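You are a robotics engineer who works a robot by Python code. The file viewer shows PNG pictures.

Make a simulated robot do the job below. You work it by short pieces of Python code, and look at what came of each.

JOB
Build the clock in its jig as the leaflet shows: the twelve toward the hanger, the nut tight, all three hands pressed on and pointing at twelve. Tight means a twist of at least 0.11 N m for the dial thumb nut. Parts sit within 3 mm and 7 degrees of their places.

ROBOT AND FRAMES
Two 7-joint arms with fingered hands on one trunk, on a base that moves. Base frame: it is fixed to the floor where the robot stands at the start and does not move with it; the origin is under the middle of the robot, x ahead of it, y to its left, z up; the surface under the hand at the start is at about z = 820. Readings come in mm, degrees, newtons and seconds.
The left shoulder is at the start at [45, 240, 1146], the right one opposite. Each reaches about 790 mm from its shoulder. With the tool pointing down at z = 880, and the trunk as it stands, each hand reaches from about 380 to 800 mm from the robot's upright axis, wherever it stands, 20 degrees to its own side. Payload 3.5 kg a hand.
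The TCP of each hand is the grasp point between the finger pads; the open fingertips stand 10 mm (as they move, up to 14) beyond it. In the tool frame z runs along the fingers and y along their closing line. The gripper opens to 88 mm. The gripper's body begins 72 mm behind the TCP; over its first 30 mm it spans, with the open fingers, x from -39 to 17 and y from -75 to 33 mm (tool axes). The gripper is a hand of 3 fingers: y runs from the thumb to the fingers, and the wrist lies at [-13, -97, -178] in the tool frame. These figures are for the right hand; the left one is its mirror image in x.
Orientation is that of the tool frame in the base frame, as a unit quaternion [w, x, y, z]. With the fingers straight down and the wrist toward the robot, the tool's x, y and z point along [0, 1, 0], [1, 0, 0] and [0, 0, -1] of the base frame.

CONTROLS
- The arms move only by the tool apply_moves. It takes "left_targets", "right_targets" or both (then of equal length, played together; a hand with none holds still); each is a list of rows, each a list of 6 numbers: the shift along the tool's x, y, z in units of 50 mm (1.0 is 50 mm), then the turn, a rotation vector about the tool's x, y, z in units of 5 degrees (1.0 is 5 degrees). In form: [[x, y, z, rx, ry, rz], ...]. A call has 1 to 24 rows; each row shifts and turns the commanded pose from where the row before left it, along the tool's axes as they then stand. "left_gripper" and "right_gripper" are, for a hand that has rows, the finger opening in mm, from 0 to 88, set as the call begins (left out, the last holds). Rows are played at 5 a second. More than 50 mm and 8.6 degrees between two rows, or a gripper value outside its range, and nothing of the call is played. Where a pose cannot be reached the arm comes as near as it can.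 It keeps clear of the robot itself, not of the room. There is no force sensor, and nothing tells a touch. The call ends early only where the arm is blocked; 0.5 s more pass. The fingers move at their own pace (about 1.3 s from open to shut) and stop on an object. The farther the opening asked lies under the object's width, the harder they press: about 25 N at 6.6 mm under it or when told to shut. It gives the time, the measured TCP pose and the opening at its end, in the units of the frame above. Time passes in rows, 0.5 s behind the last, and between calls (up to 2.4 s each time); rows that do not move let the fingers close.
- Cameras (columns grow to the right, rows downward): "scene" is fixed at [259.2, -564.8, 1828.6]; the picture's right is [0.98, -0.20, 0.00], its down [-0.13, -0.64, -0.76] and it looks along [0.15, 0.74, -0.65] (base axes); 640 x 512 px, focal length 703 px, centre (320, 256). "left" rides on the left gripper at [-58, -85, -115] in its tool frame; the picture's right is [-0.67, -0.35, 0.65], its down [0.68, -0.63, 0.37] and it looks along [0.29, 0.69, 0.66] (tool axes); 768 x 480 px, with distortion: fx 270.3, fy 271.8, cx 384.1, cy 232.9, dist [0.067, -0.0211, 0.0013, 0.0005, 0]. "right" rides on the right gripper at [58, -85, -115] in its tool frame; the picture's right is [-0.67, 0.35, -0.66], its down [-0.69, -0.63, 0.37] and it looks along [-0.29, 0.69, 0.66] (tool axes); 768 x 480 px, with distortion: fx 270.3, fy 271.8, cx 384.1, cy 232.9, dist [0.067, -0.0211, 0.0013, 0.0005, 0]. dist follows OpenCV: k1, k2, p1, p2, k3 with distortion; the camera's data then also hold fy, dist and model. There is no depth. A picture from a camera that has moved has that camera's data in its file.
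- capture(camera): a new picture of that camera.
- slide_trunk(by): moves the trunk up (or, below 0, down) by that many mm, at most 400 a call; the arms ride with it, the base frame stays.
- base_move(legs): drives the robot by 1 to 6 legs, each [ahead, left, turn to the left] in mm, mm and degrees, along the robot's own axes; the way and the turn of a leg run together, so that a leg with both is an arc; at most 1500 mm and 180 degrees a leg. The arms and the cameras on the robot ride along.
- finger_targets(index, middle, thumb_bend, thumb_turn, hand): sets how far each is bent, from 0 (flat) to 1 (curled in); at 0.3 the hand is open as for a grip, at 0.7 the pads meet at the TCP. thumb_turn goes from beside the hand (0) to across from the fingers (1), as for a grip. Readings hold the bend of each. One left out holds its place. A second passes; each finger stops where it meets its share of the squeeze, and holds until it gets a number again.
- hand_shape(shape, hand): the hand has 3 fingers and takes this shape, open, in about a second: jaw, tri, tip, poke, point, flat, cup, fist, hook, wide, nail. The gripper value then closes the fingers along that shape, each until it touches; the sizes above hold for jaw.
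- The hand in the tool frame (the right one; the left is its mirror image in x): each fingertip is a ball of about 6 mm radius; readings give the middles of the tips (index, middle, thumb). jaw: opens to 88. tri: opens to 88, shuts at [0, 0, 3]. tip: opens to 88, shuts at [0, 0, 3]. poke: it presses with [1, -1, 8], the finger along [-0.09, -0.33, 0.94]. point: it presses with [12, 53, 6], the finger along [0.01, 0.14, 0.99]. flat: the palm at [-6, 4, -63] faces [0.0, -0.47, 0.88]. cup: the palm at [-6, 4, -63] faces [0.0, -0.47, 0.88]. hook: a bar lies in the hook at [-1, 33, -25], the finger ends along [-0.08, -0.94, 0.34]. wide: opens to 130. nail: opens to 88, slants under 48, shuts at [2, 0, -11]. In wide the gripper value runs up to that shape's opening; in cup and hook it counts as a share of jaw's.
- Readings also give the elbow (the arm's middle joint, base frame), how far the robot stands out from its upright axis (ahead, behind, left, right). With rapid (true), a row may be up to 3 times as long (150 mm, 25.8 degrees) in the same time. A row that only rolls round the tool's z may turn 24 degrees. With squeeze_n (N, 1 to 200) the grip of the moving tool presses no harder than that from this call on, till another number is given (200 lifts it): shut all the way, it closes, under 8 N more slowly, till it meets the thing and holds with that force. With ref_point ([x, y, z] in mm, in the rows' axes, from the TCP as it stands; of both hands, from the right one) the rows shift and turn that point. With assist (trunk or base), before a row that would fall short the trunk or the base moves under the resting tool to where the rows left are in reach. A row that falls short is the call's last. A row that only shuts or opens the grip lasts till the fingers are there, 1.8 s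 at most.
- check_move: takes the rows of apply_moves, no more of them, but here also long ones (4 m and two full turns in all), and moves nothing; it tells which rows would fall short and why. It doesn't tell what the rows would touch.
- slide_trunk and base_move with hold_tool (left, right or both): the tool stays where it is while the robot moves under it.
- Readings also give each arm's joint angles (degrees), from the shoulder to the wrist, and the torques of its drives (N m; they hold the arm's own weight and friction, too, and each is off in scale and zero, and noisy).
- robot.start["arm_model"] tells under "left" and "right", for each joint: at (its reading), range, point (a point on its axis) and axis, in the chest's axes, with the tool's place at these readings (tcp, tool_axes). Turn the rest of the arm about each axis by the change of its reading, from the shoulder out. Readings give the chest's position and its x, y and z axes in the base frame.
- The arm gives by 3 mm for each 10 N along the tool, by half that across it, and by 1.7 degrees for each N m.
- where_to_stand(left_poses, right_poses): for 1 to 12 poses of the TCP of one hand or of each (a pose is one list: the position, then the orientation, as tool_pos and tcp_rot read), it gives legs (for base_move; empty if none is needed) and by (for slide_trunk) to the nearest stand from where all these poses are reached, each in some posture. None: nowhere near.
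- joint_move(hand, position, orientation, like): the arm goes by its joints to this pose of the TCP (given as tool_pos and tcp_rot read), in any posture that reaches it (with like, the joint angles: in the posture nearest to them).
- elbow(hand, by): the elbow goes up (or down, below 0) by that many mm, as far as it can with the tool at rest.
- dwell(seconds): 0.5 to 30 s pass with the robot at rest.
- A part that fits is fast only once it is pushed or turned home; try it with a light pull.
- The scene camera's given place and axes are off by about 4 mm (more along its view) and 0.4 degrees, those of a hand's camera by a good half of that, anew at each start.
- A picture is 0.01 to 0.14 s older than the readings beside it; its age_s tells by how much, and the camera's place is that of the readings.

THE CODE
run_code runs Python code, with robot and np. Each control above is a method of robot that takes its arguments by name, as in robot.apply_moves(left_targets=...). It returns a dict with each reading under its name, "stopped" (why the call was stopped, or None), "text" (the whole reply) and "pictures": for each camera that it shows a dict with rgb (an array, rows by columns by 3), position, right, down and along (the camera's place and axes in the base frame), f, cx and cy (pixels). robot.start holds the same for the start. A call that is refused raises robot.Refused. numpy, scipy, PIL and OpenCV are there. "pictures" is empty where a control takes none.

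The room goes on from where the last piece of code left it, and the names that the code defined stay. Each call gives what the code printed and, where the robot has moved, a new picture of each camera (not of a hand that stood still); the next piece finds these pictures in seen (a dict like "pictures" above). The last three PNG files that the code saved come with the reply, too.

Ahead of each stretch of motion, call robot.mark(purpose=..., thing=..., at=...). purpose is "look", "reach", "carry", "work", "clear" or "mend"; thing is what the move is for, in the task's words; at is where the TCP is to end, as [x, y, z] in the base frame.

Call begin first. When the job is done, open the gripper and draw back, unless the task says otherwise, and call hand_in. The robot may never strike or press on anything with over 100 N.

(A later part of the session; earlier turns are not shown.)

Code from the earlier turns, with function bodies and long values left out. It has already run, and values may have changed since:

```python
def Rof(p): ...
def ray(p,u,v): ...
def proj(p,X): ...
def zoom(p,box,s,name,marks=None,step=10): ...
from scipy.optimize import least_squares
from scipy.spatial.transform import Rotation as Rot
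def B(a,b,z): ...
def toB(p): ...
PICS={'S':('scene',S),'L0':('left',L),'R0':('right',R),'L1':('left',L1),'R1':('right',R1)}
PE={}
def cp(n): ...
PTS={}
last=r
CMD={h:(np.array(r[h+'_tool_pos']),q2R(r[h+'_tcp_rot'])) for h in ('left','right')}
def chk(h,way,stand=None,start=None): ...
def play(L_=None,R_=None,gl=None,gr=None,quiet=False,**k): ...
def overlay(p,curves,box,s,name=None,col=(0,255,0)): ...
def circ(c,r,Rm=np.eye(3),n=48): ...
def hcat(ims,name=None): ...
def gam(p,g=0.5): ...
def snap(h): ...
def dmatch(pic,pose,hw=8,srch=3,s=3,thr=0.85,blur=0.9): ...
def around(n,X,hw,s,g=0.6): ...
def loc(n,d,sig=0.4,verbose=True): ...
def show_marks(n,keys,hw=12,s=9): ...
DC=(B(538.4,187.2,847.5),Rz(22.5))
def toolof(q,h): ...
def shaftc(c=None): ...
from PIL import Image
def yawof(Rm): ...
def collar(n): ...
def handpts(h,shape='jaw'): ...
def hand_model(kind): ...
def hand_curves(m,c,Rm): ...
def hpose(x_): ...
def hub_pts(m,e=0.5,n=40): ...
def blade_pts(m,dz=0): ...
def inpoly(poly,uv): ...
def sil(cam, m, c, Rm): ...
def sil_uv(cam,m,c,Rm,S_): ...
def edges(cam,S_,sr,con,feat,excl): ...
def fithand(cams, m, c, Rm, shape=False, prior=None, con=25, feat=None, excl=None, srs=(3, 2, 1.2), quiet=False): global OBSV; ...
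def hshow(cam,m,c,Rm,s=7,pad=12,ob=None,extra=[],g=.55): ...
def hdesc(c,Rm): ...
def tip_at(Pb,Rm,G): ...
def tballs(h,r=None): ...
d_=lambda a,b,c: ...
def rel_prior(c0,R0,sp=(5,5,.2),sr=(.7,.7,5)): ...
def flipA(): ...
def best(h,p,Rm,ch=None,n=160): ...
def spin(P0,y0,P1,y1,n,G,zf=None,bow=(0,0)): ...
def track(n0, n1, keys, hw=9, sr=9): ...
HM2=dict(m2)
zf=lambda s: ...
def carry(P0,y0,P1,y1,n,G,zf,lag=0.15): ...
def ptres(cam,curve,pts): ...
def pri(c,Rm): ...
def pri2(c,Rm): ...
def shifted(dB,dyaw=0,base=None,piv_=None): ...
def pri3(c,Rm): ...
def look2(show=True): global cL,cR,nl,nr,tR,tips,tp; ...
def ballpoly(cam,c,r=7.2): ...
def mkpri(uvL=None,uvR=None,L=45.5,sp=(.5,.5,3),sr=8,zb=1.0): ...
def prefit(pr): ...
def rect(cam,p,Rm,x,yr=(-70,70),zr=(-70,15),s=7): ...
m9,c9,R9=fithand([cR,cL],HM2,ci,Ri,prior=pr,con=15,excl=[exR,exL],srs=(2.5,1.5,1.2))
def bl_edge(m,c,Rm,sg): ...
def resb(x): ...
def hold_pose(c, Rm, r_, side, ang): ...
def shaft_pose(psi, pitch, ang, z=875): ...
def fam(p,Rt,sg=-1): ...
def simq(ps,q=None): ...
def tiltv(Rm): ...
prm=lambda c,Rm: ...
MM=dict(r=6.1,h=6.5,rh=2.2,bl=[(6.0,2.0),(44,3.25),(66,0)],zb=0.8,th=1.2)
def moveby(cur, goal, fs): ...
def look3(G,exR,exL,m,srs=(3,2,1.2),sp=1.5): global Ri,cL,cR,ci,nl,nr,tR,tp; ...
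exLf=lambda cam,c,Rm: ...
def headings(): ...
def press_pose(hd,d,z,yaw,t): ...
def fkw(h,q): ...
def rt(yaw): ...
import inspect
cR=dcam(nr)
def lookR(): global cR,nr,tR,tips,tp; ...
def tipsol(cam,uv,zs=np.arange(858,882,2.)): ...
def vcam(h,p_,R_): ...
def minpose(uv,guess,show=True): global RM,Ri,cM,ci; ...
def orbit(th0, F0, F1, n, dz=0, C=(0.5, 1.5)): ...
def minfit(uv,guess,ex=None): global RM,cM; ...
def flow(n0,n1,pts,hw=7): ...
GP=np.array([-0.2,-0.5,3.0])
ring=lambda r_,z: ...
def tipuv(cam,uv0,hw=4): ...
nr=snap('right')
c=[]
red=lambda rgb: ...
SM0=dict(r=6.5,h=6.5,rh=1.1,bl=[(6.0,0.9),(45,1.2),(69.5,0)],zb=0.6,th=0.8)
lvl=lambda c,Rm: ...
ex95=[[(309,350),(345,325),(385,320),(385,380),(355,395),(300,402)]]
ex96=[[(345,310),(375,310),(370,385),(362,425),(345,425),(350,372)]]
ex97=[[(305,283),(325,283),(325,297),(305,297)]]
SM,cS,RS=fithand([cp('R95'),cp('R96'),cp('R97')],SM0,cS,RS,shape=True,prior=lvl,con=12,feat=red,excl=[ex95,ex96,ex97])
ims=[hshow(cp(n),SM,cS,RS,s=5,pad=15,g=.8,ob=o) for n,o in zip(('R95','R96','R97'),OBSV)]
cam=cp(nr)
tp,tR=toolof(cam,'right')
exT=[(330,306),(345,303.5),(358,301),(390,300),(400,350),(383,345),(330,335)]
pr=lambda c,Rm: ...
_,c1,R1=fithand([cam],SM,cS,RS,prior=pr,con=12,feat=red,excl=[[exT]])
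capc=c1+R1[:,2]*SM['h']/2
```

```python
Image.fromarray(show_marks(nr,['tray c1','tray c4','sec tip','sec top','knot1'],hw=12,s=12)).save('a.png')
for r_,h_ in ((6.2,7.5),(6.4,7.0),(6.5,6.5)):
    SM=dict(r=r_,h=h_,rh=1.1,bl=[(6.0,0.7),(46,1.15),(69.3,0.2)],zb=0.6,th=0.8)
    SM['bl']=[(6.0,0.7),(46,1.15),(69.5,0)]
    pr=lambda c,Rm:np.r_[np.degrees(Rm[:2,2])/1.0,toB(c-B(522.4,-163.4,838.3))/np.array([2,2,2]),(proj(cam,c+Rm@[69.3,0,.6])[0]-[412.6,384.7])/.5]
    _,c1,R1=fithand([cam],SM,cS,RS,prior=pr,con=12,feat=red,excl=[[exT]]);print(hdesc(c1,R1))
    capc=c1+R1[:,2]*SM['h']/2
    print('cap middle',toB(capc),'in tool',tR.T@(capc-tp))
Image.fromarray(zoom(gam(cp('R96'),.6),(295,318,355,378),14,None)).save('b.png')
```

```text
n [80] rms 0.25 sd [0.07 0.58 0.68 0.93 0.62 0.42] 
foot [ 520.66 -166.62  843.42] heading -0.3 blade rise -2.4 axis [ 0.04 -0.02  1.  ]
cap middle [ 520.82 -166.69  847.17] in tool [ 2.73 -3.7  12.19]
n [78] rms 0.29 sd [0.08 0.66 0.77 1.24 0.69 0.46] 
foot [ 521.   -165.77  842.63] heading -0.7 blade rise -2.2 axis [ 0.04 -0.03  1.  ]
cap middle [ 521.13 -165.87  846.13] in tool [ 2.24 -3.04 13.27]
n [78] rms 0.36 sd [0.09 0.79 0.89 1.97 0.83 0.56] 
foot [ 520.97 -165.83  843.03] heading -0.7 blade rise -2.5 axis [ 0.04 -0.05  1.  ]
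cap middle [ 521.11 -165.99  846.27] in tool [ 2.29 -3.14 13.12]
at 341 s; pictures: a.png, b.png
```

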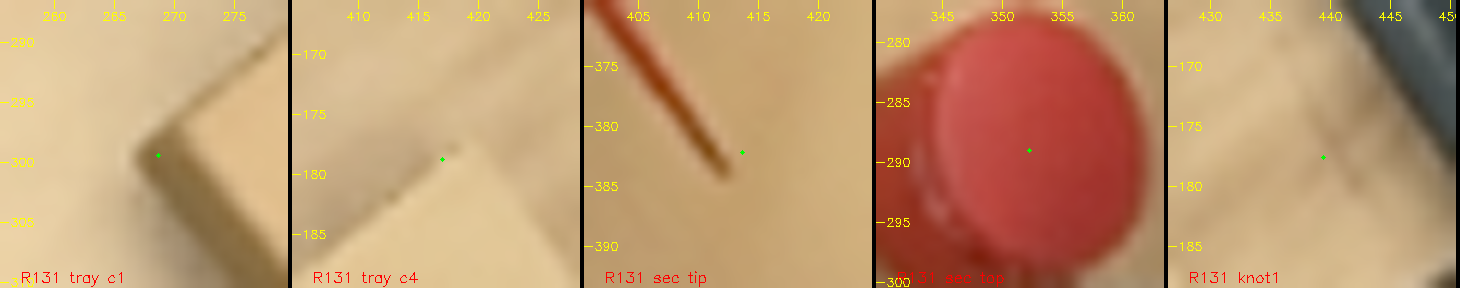

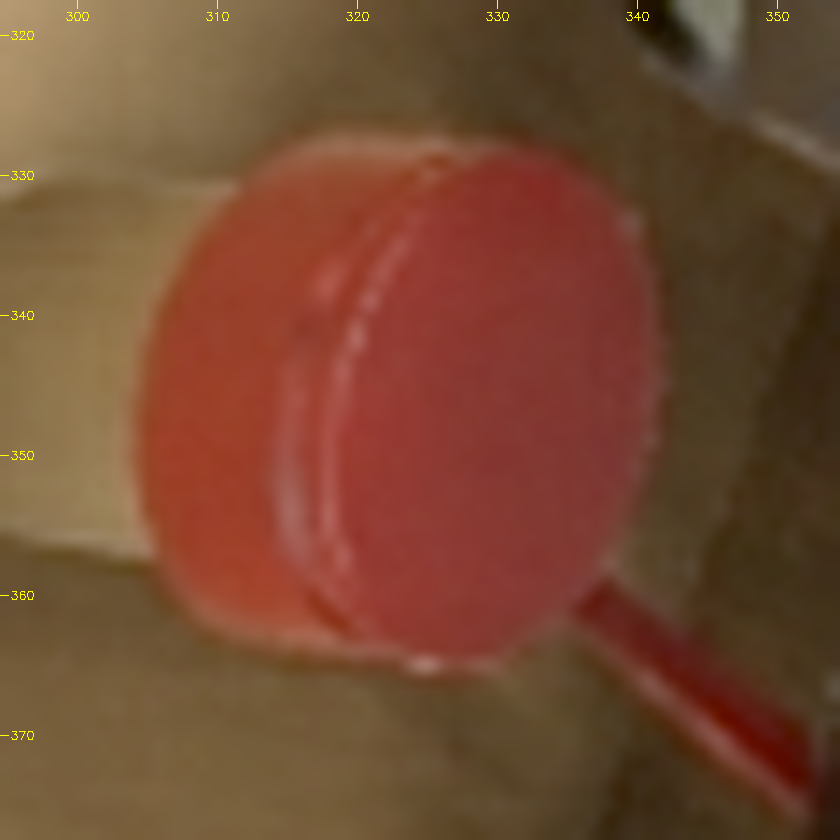

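```python
loc(nr,[('tray c1',(268.7,298.4)),('sec top',(353.3,288.6)),('tray c4',(418,178.3))])
cam=cp(nr);tp,tR=toolof(cam,'right')
GP=np.array([0.4,-1.0,3.0])
o,d=ray(cam,353.3,288.6);top=o+d*(845.0-o[2])/d[2];print('top',toB(top),'GP',toB(tp+tR@GP),'cmd-true',toB(CMD['right'][0]-tp))
goal=top-[0,0,3.5];dv=goal-(tp+tR@GP);print(toB(dv))
pc,Rc=CMD['right']
Rs=[(pc+np.r_[dv[:2]*min(1,s*1.6),dv[2]*s],Rc) for s in (0.25,0.55,0.8,0.94,1)]
robot.mark(purpose='reach',thing='second hand',at=list(Rs[-1][0]))
play(R_=Rs)
n0=nr;nr=snap('right');nl=snap('left')
Image.fromarray(around(nr,B(540,-163,842),70,7,0.7)).save('a.png')
Image.fromarray(zoom(gam(cp(nl),0.7),(375,40,435,100),14,None)).save('c.png')
```

```text
R131 PE [-0.28  0.44  0.63 -0.01 -0.07 -0.07] res [0.47 0.4  0.24]
top [ 522.5 -163.1  845. ] GP [ 522.84 -163.99  855.61] cmd-true [-0.33  1.78  3.76]
[ -0.34   0.89 -14.11]
t 342.2 chest [25.4, 126.3, 1146.9]
right [543.6  48.2 845.3] B [ 521.52 -160.77  845.3 ] err [-0.68 -0.65 -3.01] rot err [ 0.15  0.3  -0.14] w 24.6 
   q [64.6, 71.5, -72.5, 86.5, 151.4, -75.7, -69.7] el [425.9, -227.1, 1121.5] tips [[0.3, 19.0, 4.1], [-7.0, -3.3, -39.8], [-0.2, -20.0, 3.0]]
at 342 s; pictures: scene, right, a.png, c.png
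```

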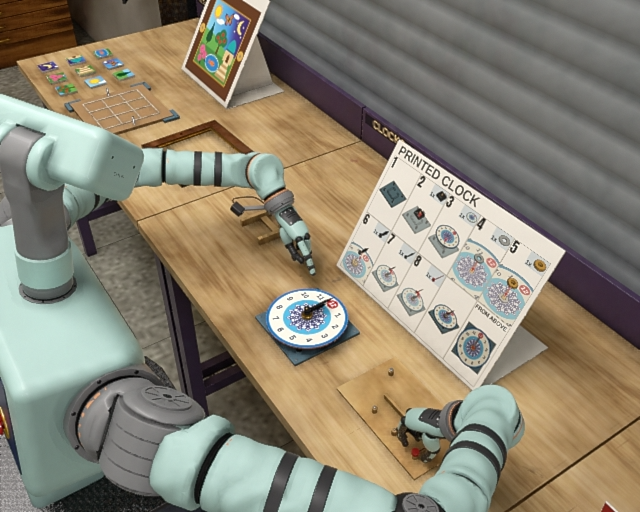

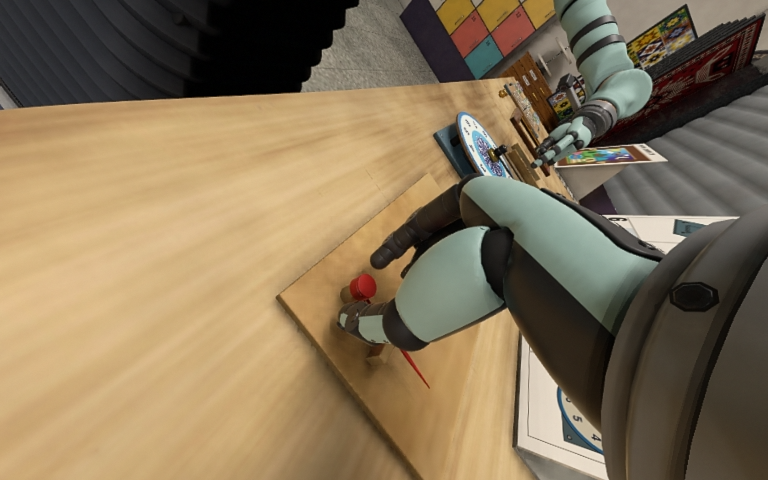

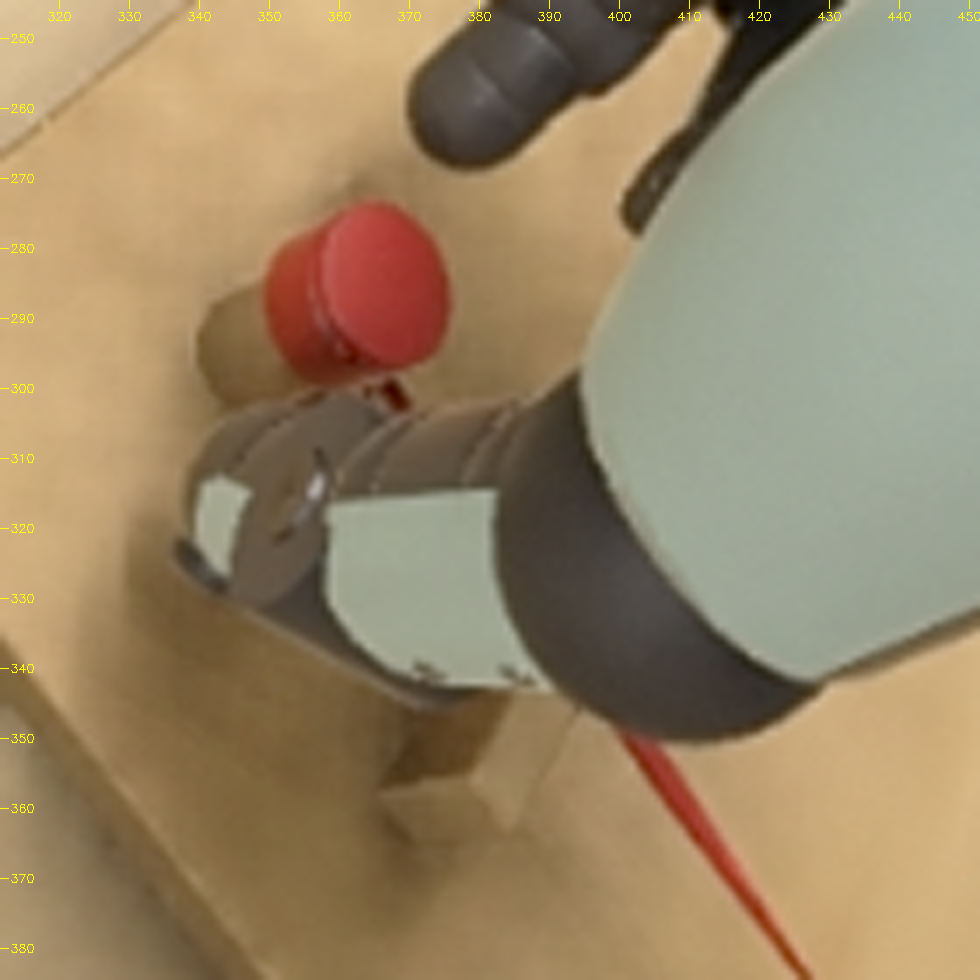

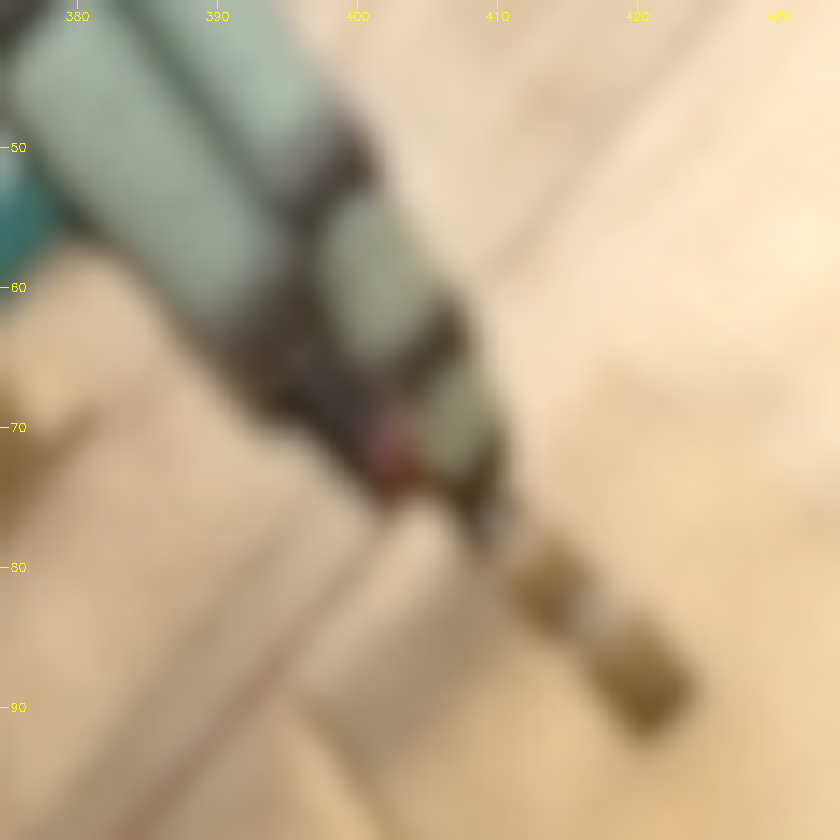

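```python
PE[nr]=PE[n0].copy()
d=track(n0,nr,['tray c1','tray c4','sec top']);print(d)
loc(nr,d)
cam=cp(nr);tp,tR=toolof(cam,'right')
o,dd=ray(cam,366.5,285.2);top=o+dd*(845.0-o[2])/dd[2];print('top',toB(top),'GP',toB(tp+tR@GP),'cmd-true',toB(CMD['right'][0]-tp),'cap mid in tool',tR.T@(top-[0,0,3.5]-tp))
tips=np.array(last['right_fingertips'])@tR.T+tp;print(toB(tips[0]),toB(tips[2]))
```

```text
[('tray c1', (np.float64(277.56471026351784), np.float64(295.76298741015756))), ('tray c4', (np.float64(426.51109030969815), np.float64(173.12052835968282))), ('sec top', (np.float64(366.5003065921935), np.float64(284.8771129144324)))]
R132 PE [-0.07  1.72 -0.07 -0.06  0.    0.01] res [0.13 0.06 0.37]
top [ 522.3  -163.15  845.  ] GP [ 522.18 -161.45  842.1 ] cmd-true [0.   0.13 3.16] cap mid in tool [ 0.66 -2.71  3.5 ]
[ 517.76 -141.91  842.13] [ 527.04 -179.79  841.02]
at 342 s; pictures: none, as the robot has not moved
```

```python
pc,Rc=CMD['right'];p1=pc+d_(0.25,-1.3,-0.3)
play(R_=[(p1,Rc)]*7,gr=0,squeeze_n=3)
n0=nr;nr=snap('right')
Image.fromarray(around(nr,B(540,-163,842),75,6,0.7)).save('a.png')
```

```text
t 343.7 chest [25.4, 126.3, 1146.9]
right [546.1  46.9 845.8] B [ 523.34 -162.92  845.8 ] err [ 1.1  -0.84 -2.21] rot err [ 0.15  0.3  -0.14] w 4.7 
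   q [64.4, 71.6, -72.4, 86.3, 151.5, -75.9, -70.0] el [425.9, -227.0, 1116.9] tips [[0.7, 8.7, 4.0], [-8.1, -2.9, -42.3], [-0.4, -12.2, 3.0]]
at 344 s; pictures: scene, right, a.png
```

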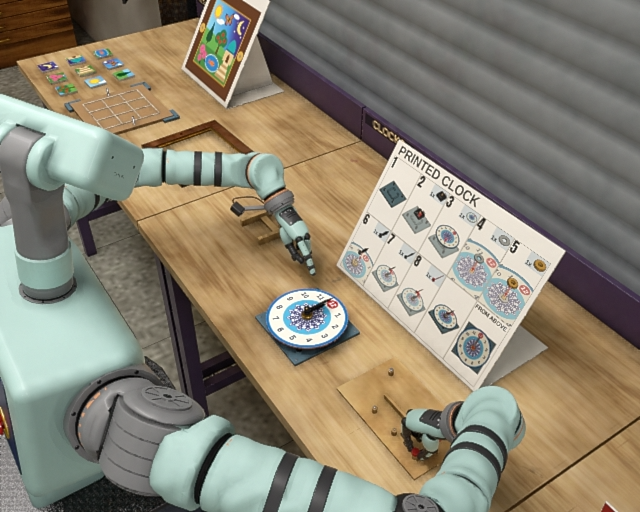

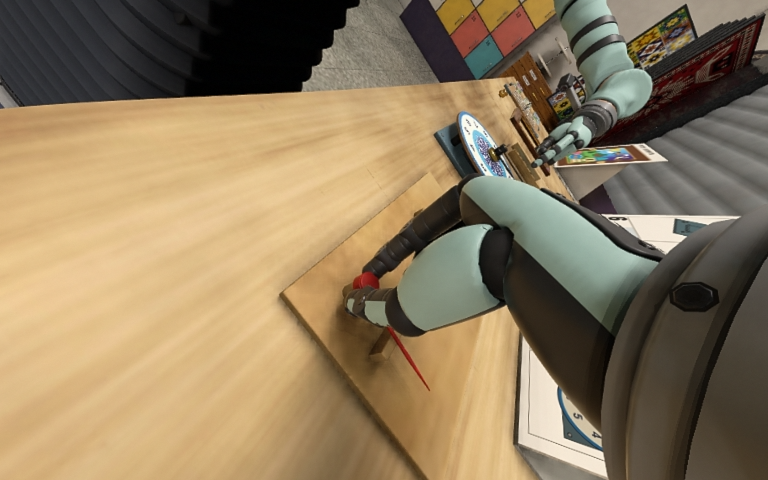

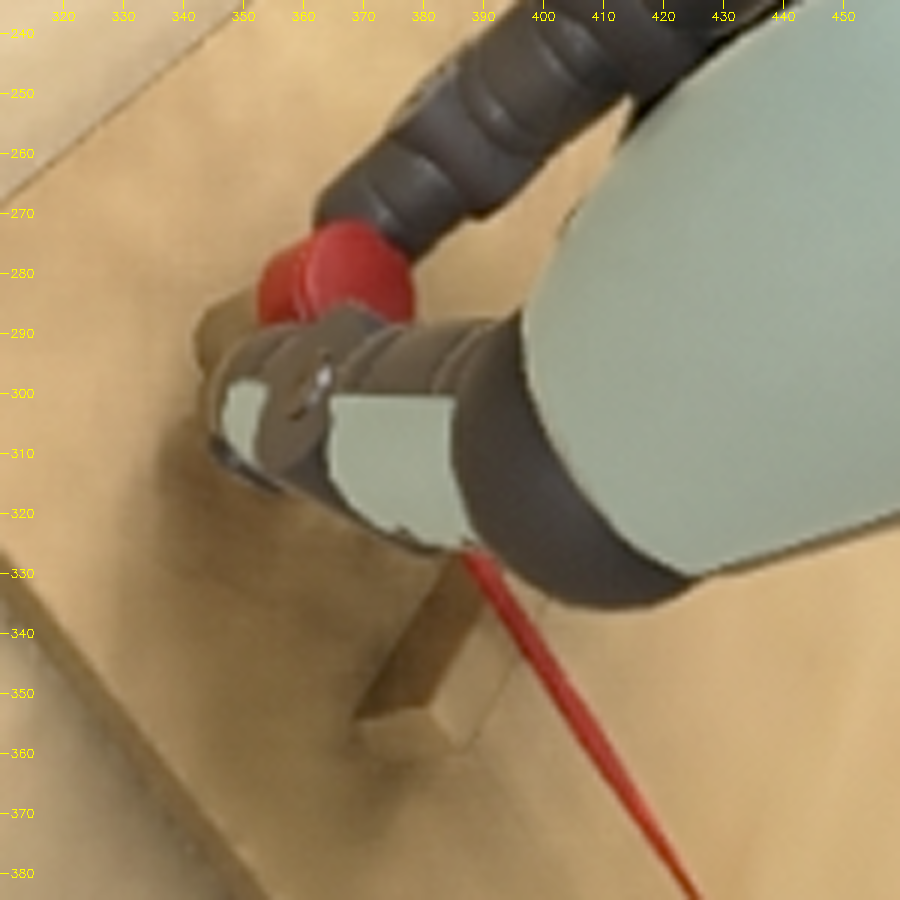

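```python
pc,Rc=CMD['right'];r4=last
robot.mark(purpose='carry',thing='second hand',at=list(B(538.6,187.5,888)))
play(R_=[(pc+[0,0,z],Rc) for z in (2,5,9,15,22)])
n0=nr;nr=snap('right');nl=snap('left')
Image.fromarray(zoom(gam(cp(nr),0.7),(320,250,450,410),7,None)).save('a.png')
Image.fromarray(zoom(gam(cp(nl),0.7),(365,40,435,110),12,None)).save('c.png')
```

```text
t 345.2 chest [25.4, 126.4, 1146.9]
right [545.3  44.5 867.2] B [ 521.69 -164.84  867.2 ] err [ 0.3  -3.24 -2.81] rot err [ 0.04  0.27 -0.14] w 4.7 
   q [65.9, 73.6, -71.6, 88.3, 152.7, -77.6, -67.6] el [417.7, -228.8, 1131.1] tips [[0.7, 8.7, 4.0], [-7.3, -2.5, -44.2], [-0.4, -12.2, 3.0]]
at 345 s; pictures: scene, right, a.png, c.png
```

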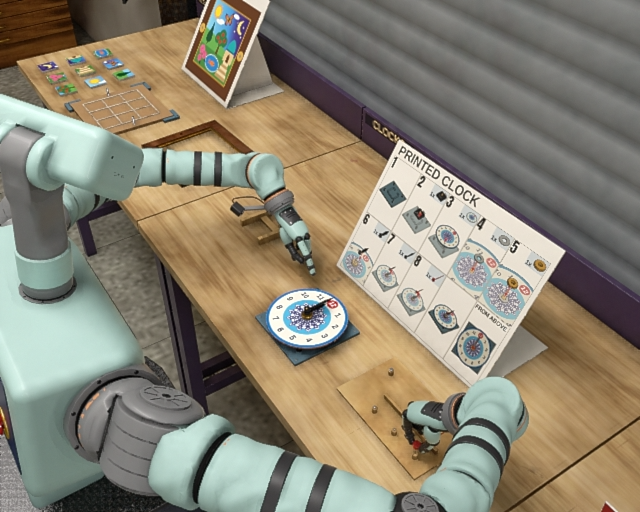

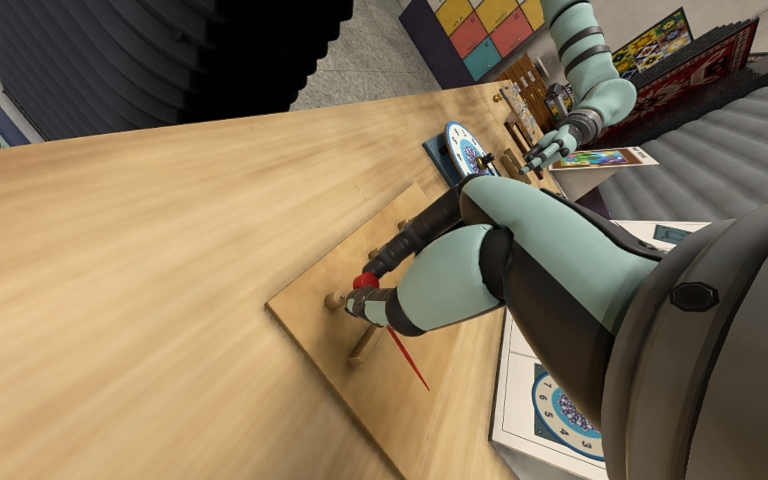

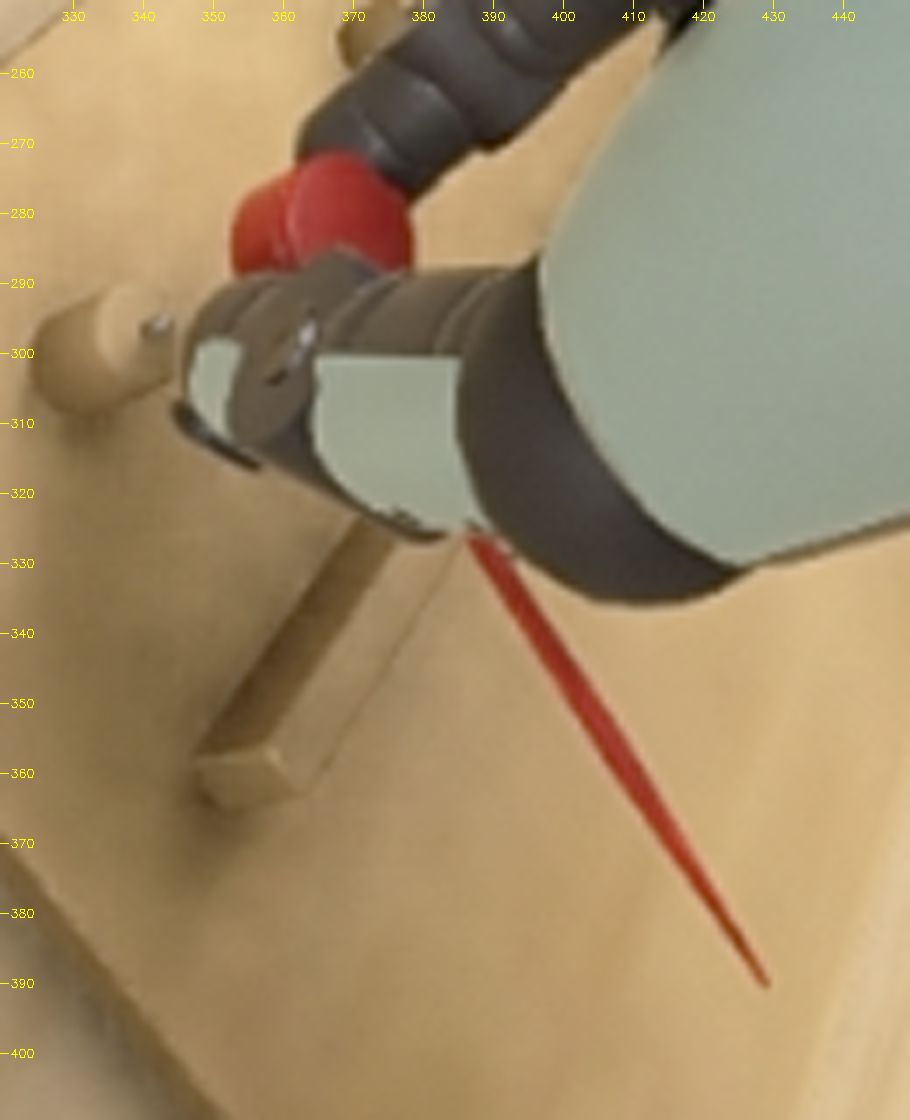

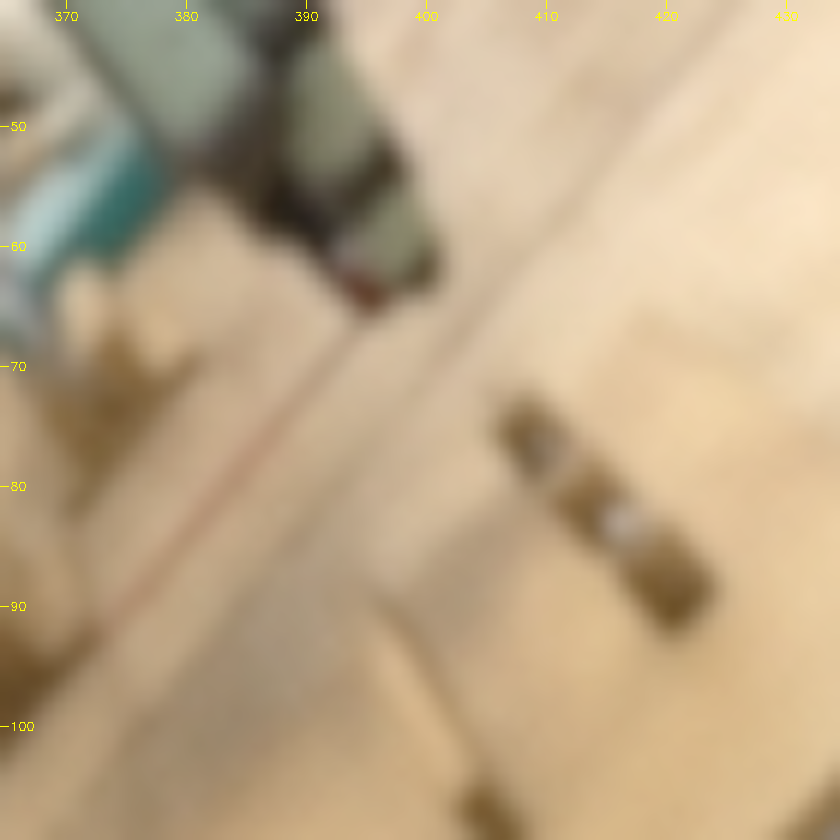

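```python
# model from the two views on the peg
c131,c132=cp('R131'),cp('R132')
for n,uv in (('R131',(412.6,384.7)),):
    o,dd=ray(cp(n),*uv)
    for z in (838,838.5,839):
        P_=toB(o+dd*(z-o[2])/dd[2]);v=P_[:2]-[522.4,-163.1];print(z,np.hypot(*v),np.degrees(np.arctan2(v[1],v[0])))
SM=dict(r=6.4,h=7.3,rh=1.1,bl=[(6.0,0.7),(46,1.15),(71,0)],zb=0.6,th=0.8)
cS,RS=hpose([522.4,-163.1,837.7,-2,0,0])
pr=lambda c,Rm:np.r_[np.degrees(Rm[:2,2])/0.5,toB(c-B(522.4,-163.1,837.7))/np.array([.4,.4,.4])]
exT2=[(330,306),(345,301),(358,299.5),(390,300),(420,352),(398,350),(330,335)]
m2,c2,R2=fithand([c131,c132],SM,cS,RS,shape=True,prior=pr,con=12,feat=red,excl=[[exT],[exT2]]);print(hdesc(c2,R2))
Image.fromarray(hcat([hshow(c_,m2,c2,R2,s=7,pad=12,g=.8,ob=o) for c_,o in zip((c131,c132),OBSV)])).save('a.png')
PE['R133']=PE['R132'].copy();d=track('R132','R133',['tray c1','tray c4']);print(d)
```

```text
838 69.25102263956941 -1.736360074834765
838.5 68.86310429058368 -2.059459665783568
839 68.47740056020793 -2.386209507325989
n [80, 79] rms 0.12 sd [0.06 0.25 0.29 0.5  0.48 0.44 0.06 0.2  0.33 1.18 2.73 0.12 1.98] {'r': np.float64(6.32568669558608), 'h': np.float64(8.36303729790592), 'rh': 1.1, 'bl': [(6.0, np.float64(1.1744981306723974)), (np.float64(46.390463879147404), np.float64(1.1831083872802741)), (np.float64(71.91172539486371), 0)], 'zb': np.float64(0.9039739744770346), 'th': 0.8}
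foot [ 522.27 -163.2   837.7 ] heading -2.2 blade rise 0.3 axis [-0.  0.  1.]
[('tray c1', (np.float64(281.1062109667434), np.float64(293.05982238048557))), ('tray c4', (np.float64(427.4016205127309), np.float64(172.32703149526066)))]
at 345 s; pictures: a.png
```

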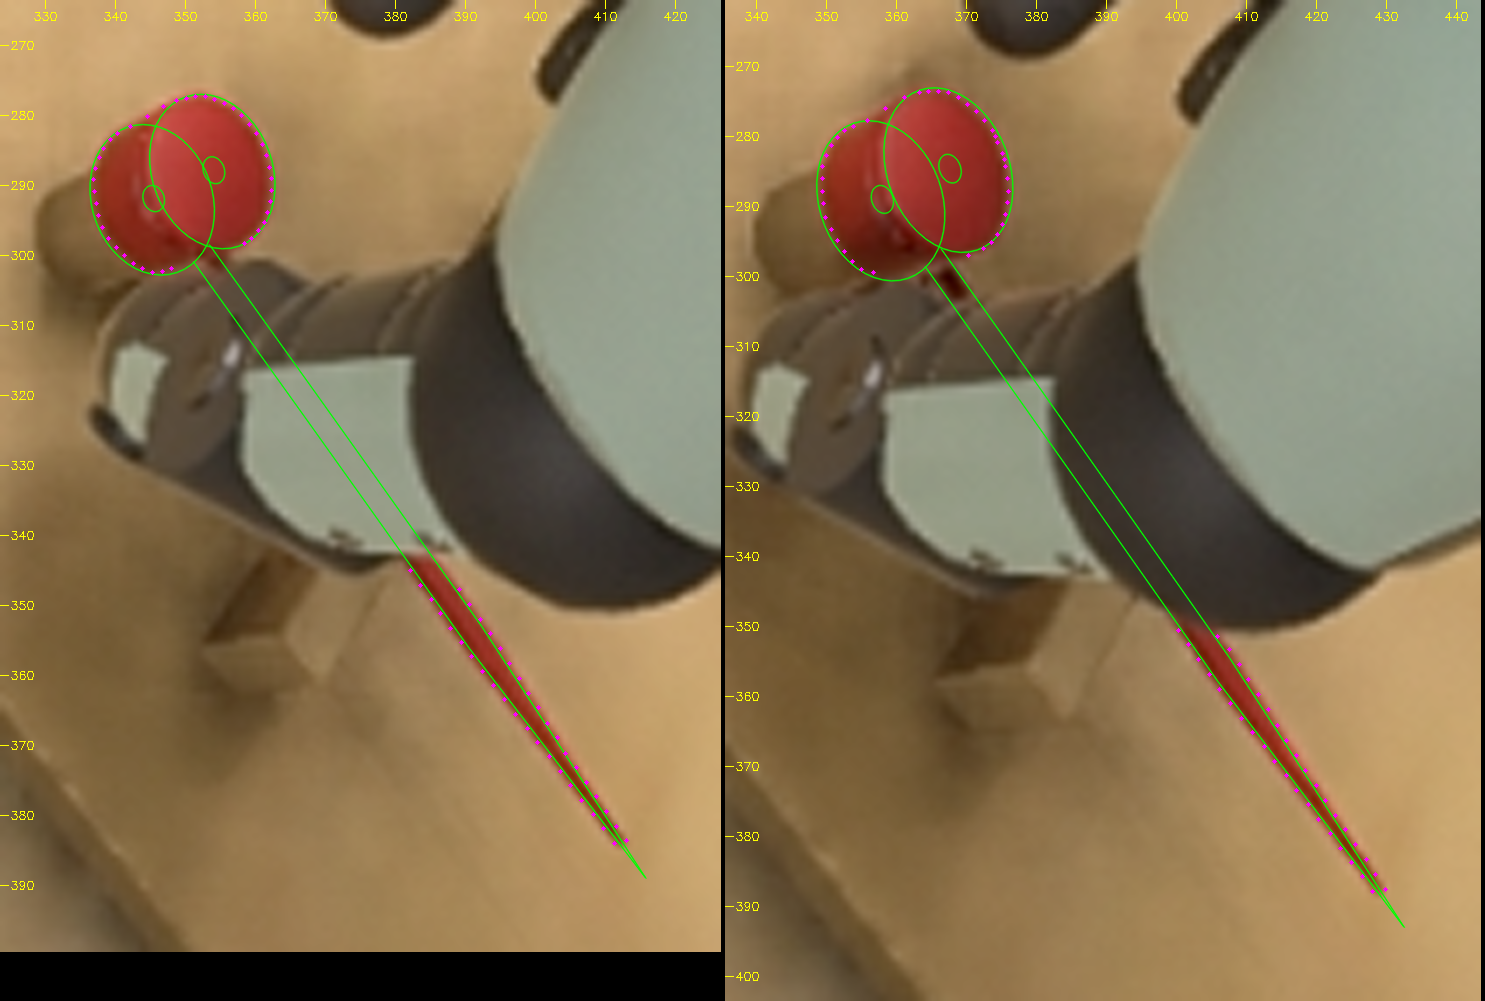

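```python
SM=m2;LS=68.85
loc('R133',d)
c133=cp('R133');tp3,tR3=toolof(c133,'right')
exS=[(335,290),(352,287.5),(366,284),(376,286),(400,284),(430,330),(412,338),(396,332),(386,327),(335,320)]
Image.fromarray(zoom(gam(cp('R133'),0.7),(415,375,440,400),16,None)).save('c.png')
def secfit(cam,c0,R0,uv,sp=(.5,.5,.5),sr=6,cams=None,ex=None,extra=None):
    pr=lambda c,Rm:np.r_[toB(c-c0)/np.array(sp),np.degrees(Rot.from_matrix(Rm@R0.T).as_rotvec())/sr,(proj(cam,c+Rm@[LS,0,SM['zb']])[0]-uv)/.4,[] if extra is None else extra(c,Rm)]
    s=least_squares(lambda x:pr(c0+x[:3],Rot.from_rotvec(np.radians(x[3:])).as_matrix()@R0),np.zeros(6))
    cc,RR=c0+s.x[:3],Rot.from_rotvec(np.radians(s.x[3:])).as_matrix()@R0
    _,c,Rm=fithand(cams or [cam],SM,cc,RR,prior=pr,con=12,feat=red,excl=ex or [[exS]],srs=(2,1.2));return c,Rm
c3,R3=secfit(c133,c2,R2,np.array((429.5,391.0)));print('on peg',hdesc(c3,R3))
G2=(tR3.T@(c3-tp3),tR3.T@R3);print('G',G2[0],'axis in tool',G2[1][:,2],'needle',G2[1][:,0])
im1=hshow(c133,SM,c3,R3,s=7,pad=12,g=.8,ob=OBSV[0])
cam=cp(nr);tp,tR=toolof(cam,'right')
c4,R4=secfit(cam,tp+tR@G2[0],tR@G2[1],np.array((429.5,391.0)));print('lifted',hdesc(c4,R4))
G2=(tR.T@(c4-tp),tR.T@R4);print('G',G2[0],'axis in tool',G2[1][:,2],'needle',G2[1][:,0])
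Image.fromarray(hcat([im1,hshow(cam,SM,c4,R4,s=7,pad=12,g=.8,ob=OBSV[0])])).save('a.png')
```

```text
R133 PE [ 0.49  0.69  0.54 -0.06 -0.02 -0.04] res [0.19 0.26]
n [80] rms 0.20 sd [0.1  0.41 0.42 2.27 0.81 0.34] 
on peg foot [ 522.46 -163.04  838.11] heading -5.5 blade rise 0.4 axis [-0.    0.03  1.  ]
G [-0.12 -0.71  7.02] axis in tool [ 0.    0.08 -1.  ] needle [-0.95 -0.32 -0.03]
n [81] rms 0.22 sd [0.1  0.35 0.35 2.35 0.82 0.32] 
lifted foot [ 522.24 -162.51  860.09] heading -5.5 blade rise 0.4 axis [-0.    0.03  1.  ]
G [-0.14 -0.73  6.99] axis in tool [-0.    0.09 -1.  ] needle [-0.95 -0.32 -0.03]
at 345 s; pictures: c.png, a.png
```

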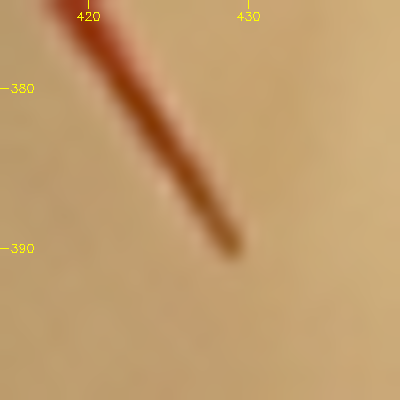

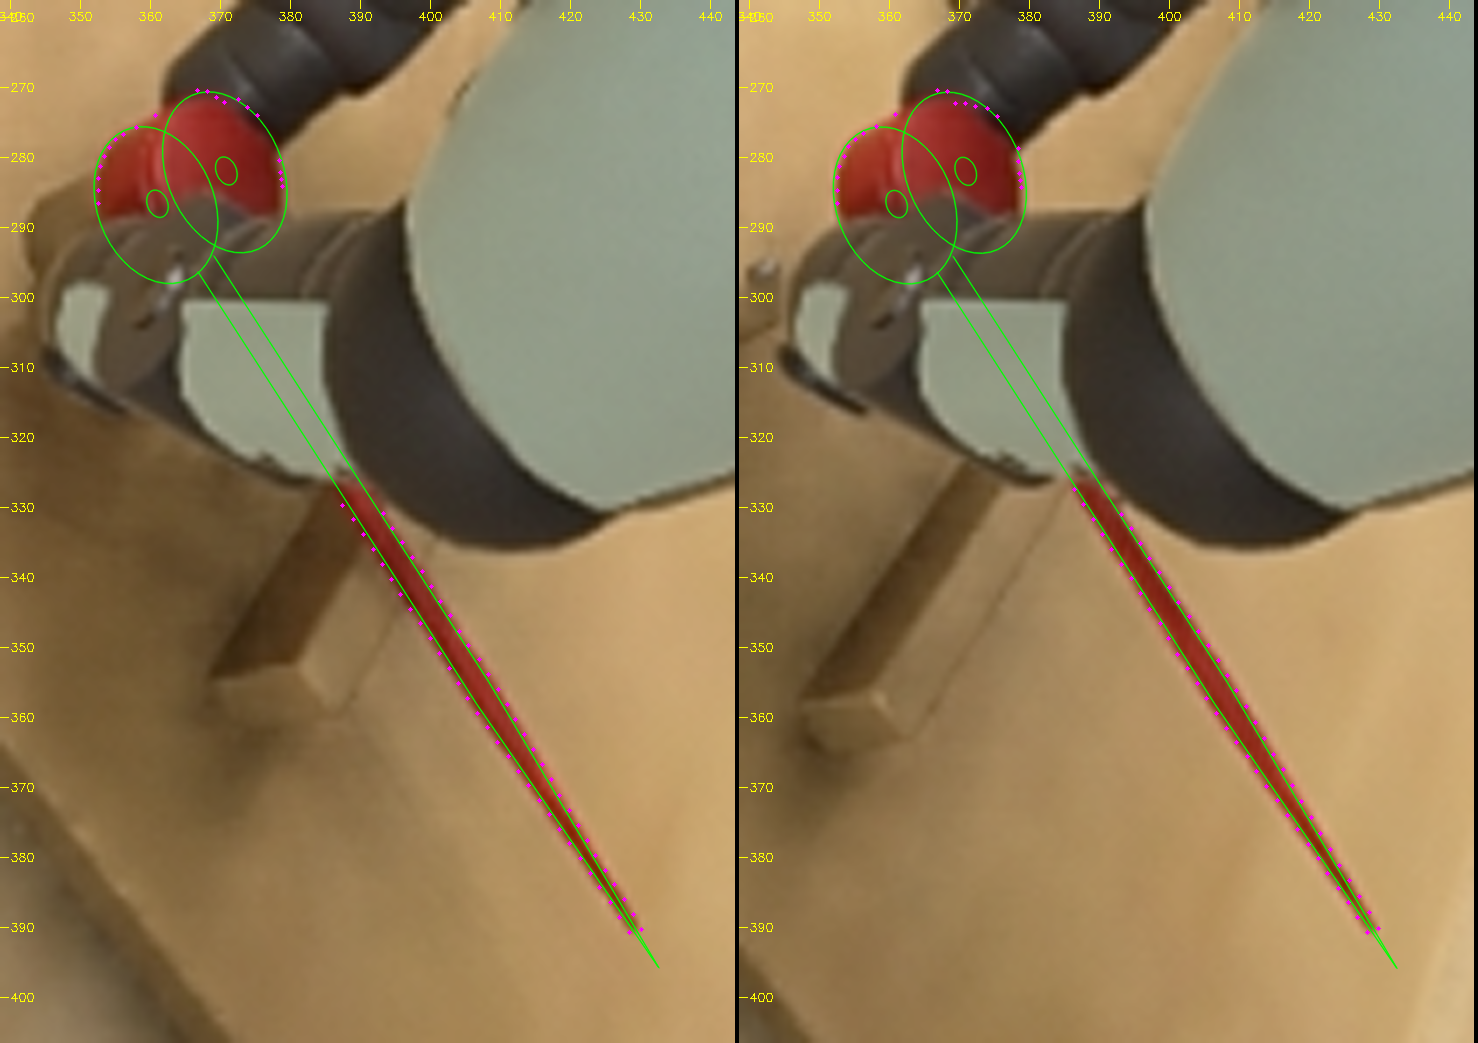

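```python
pc,Rc=CMD['right'];a=toB(pc+Rc@G2[0]);b=np.array([538.45,187.5,882.6])+[0.1,-0.3,2.3];Y0,Y1=yawof(Rc),109.2
Rs=[]
for s,z in zip([0.02,0.08,0.19,0.32,0.45,0.58,0.71,0.83,0.92,0.975,0.997,1,1],[873,883,892,898,902,904,905,904,902,898,893,888,b[2]]):
    P_=a+(b-a)*s;P_[2]=z;Rs.append(tip_at(P_,rt(Y0+(Y1-Y0)*s),G2[0]))
print(a,b);chk('right',Rs)
robot.mark(purpose='carry',thing='second hand',at=list(Rs[-1][0]-[0,0,11]))
play(R_=Rs)
lookR();nl=snap('left')
Image.fromarray(zoom(gam(cp(nr),0.6),(320,250,450,410),7,None)).save('a.png')
Image.fromarray(zoom(gam(cp(nl),0.7),(350,80,470,200),9,None)).save('c.png')
```

```text
[ 522.85 -162.04  862.99] [538.55 187.2  884.9 ]
every row is in reach
right fingertips at the last pose, as now bent (base frame): [[421.0, 382.0, 887.0], [437.0, 376.0, 934.0], [436.0, 367.0, 886.0]]
t 348.9 chest [24.3, 128.4, 1149.7]
right [426.6 375.1 892.3] B [536.7  186.11 892.3 ] err [-0.95 -1.89  0.38] rot err [ 0.13  0.14 -0.18] w 4.6 
   q [87.5, 27.1, -79.6, 72.4, 137.3, -63.9, -42.4] el [455.9, 23.1, 1120.3] tips [[0.7, 8.7, 4.0], [-7.3, -2.5, -44.2], [-0.4, -12.2, 3.0]]
R135 dial seen at [538.8  186.11 848.96] twelve 0.90 tilt [0.18 0.14] n 17 rms 0.19
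R135 PT [536.59 187.38 887.31] idx [533.15 195.45 886.82] thumb [540.85 175.96 886.59] shaft in tool [-1.8  -0.48  2.98] cmd-true [1.66 0.29 1.62] yaw 108.5 w 4.6 [[0.7, 8.7, 4.0], [-7.3, -2.5, -44.2], [-0.4, -12.2, 3.0]]
at 349 s; pictures: scene, right, a.png, c.png
```

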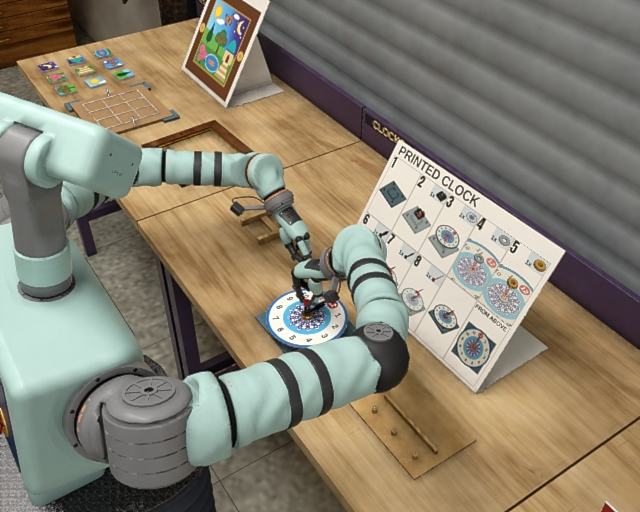

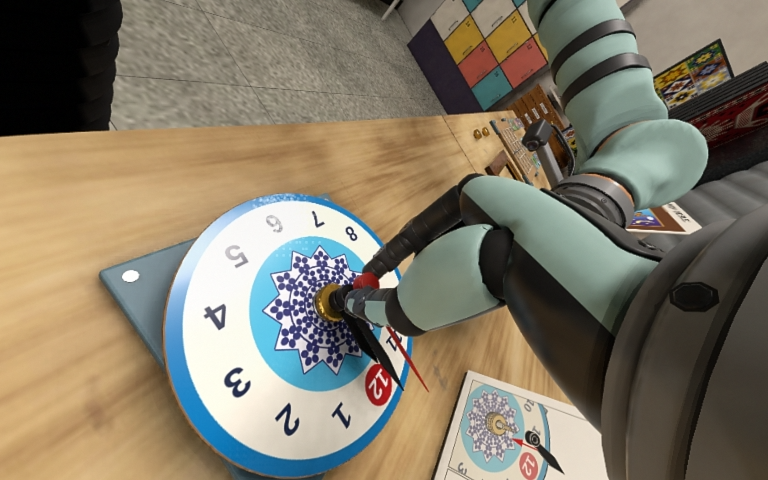

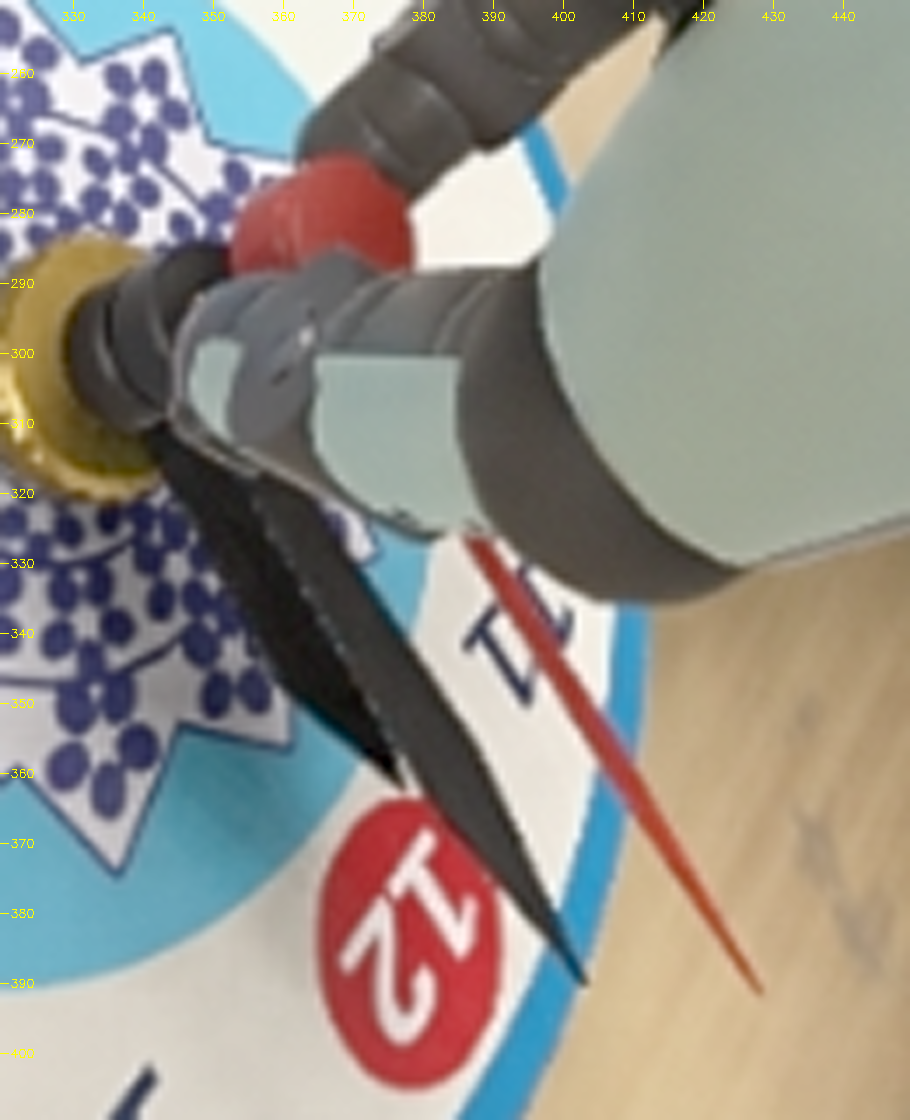

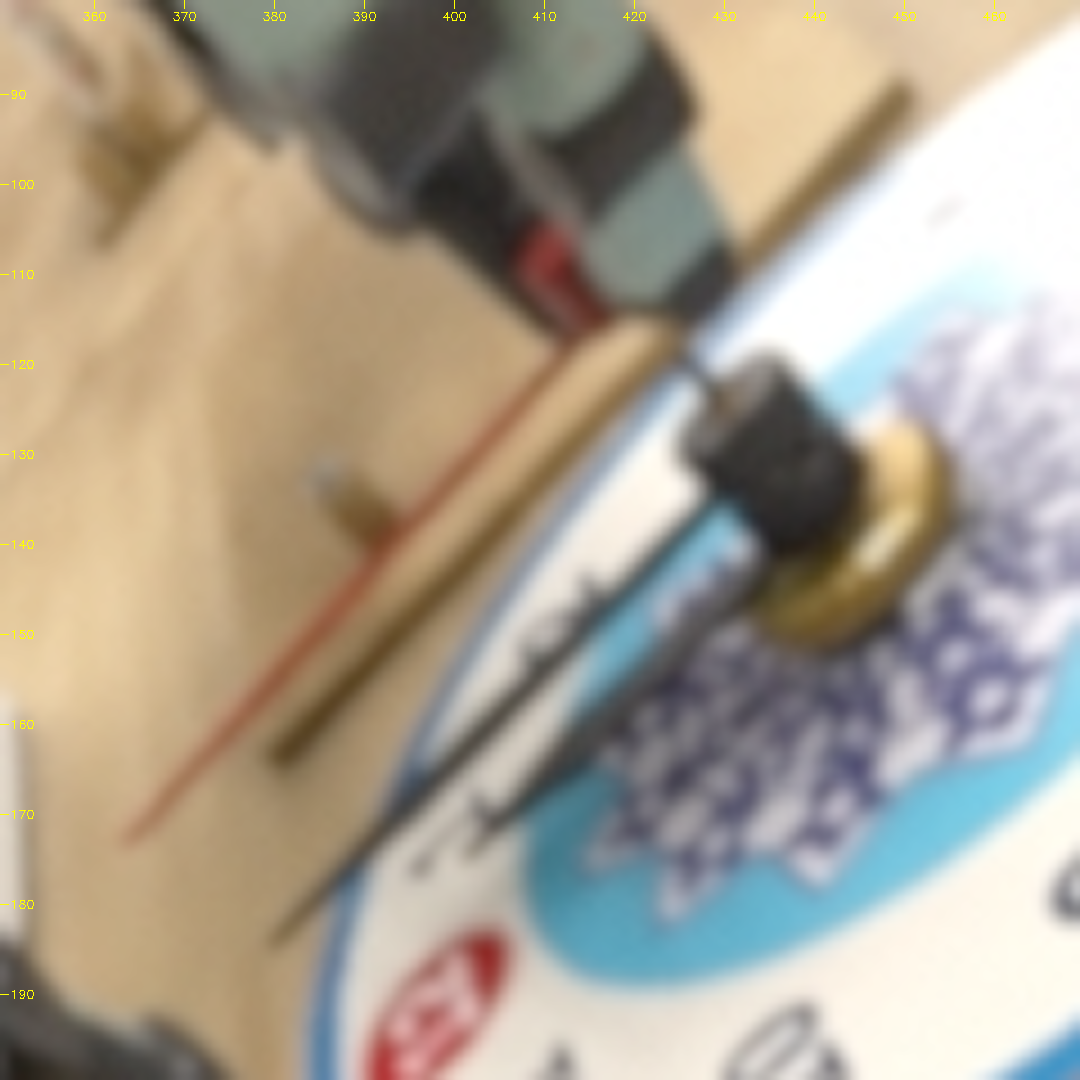

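```python
def dcamL(n,init=(0,0,2.2),thr=0.7):
    p=cp(n);pose=(DC[0]+d_(*init),DC[1])
    for sr in (4,2.5,2):
        ms=dmatch(p,pose,srch=sr,s=3,thr=thr,blur=1.3)
        def res(x):
            Rm=Rot.from_rotvec(np.radians(x[3:])).as_matrix()@DC[1]
            return np.r_[((proj(p,np.array([o[0] for o in ms])@Rm.T+DC[0]+x[:3])-np.array([o[1] for o in ms]))/.25).ravel(),x[:3]/3,x[3:]/.4]
        s=least_squares(res,np.r_[pose[0]-DC[0],0,0,0],loss='soft_l1');pose=(DC[0]+s.x[:3],Rot.from_rotvec(np.radians(s.x[3:])).as_matrix()@DC[1])
    A=DC[1]@pose[1].T;q=dict(p);q['position']=DC[0]+A@(p['position']-pose[0]);q['right'],q['down'],q['along']=Rof(p)@A.T
    print(n,'dial at',toB(pose[0]),s.x[3:],'n',len(ms),'rms %.2f'%(np.std(s.fun[:-6])*.25));return q
cL=dcamL(nl)
c5,R5=secfit(cR,tp+tR@G2[0],tR@G2[1],np.array((428.7,391.9)));print('right only',hdesc(c5,R5))
Image.fromarray(overlay(gam(cL,.7),[circ(B(538.45,187.5,847.5),80,n=96)]+hand_curves(HM2,c9,R9)+hand_curves(MM,*hpose([538.45,187.5,864.7,-0.2,0,0]))+hand_curves(SM,c5,R5)+shaftc((538.45,187.5))[:2],(355,90,465,200),10)).save('c.png')
Image.fromarray(hshow(cR,SM,c5,R5,s=7,pad=25,g=.7,ob=OBSV[0],extra=shaftc((538.45,187.5))+hand_curves(MM,*hpose([538.45,187.5,864.7,-0.2,0,0])))).save('a.png')
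```

```text
L92 dial at [537.15 187.47 850.21] [0.2  0.16 0.14] n 10 rms 0.50
n [80] rms 0.28 sd [0.12 0.36 0.36 2.5  1.06 0.36] 
right only foot [536.83 187.04 883.41] heading -0.6 blade rise 0.1 axis [-0.    0.08  1.  ]
at 349 s; pictures: c.png, a.png
```

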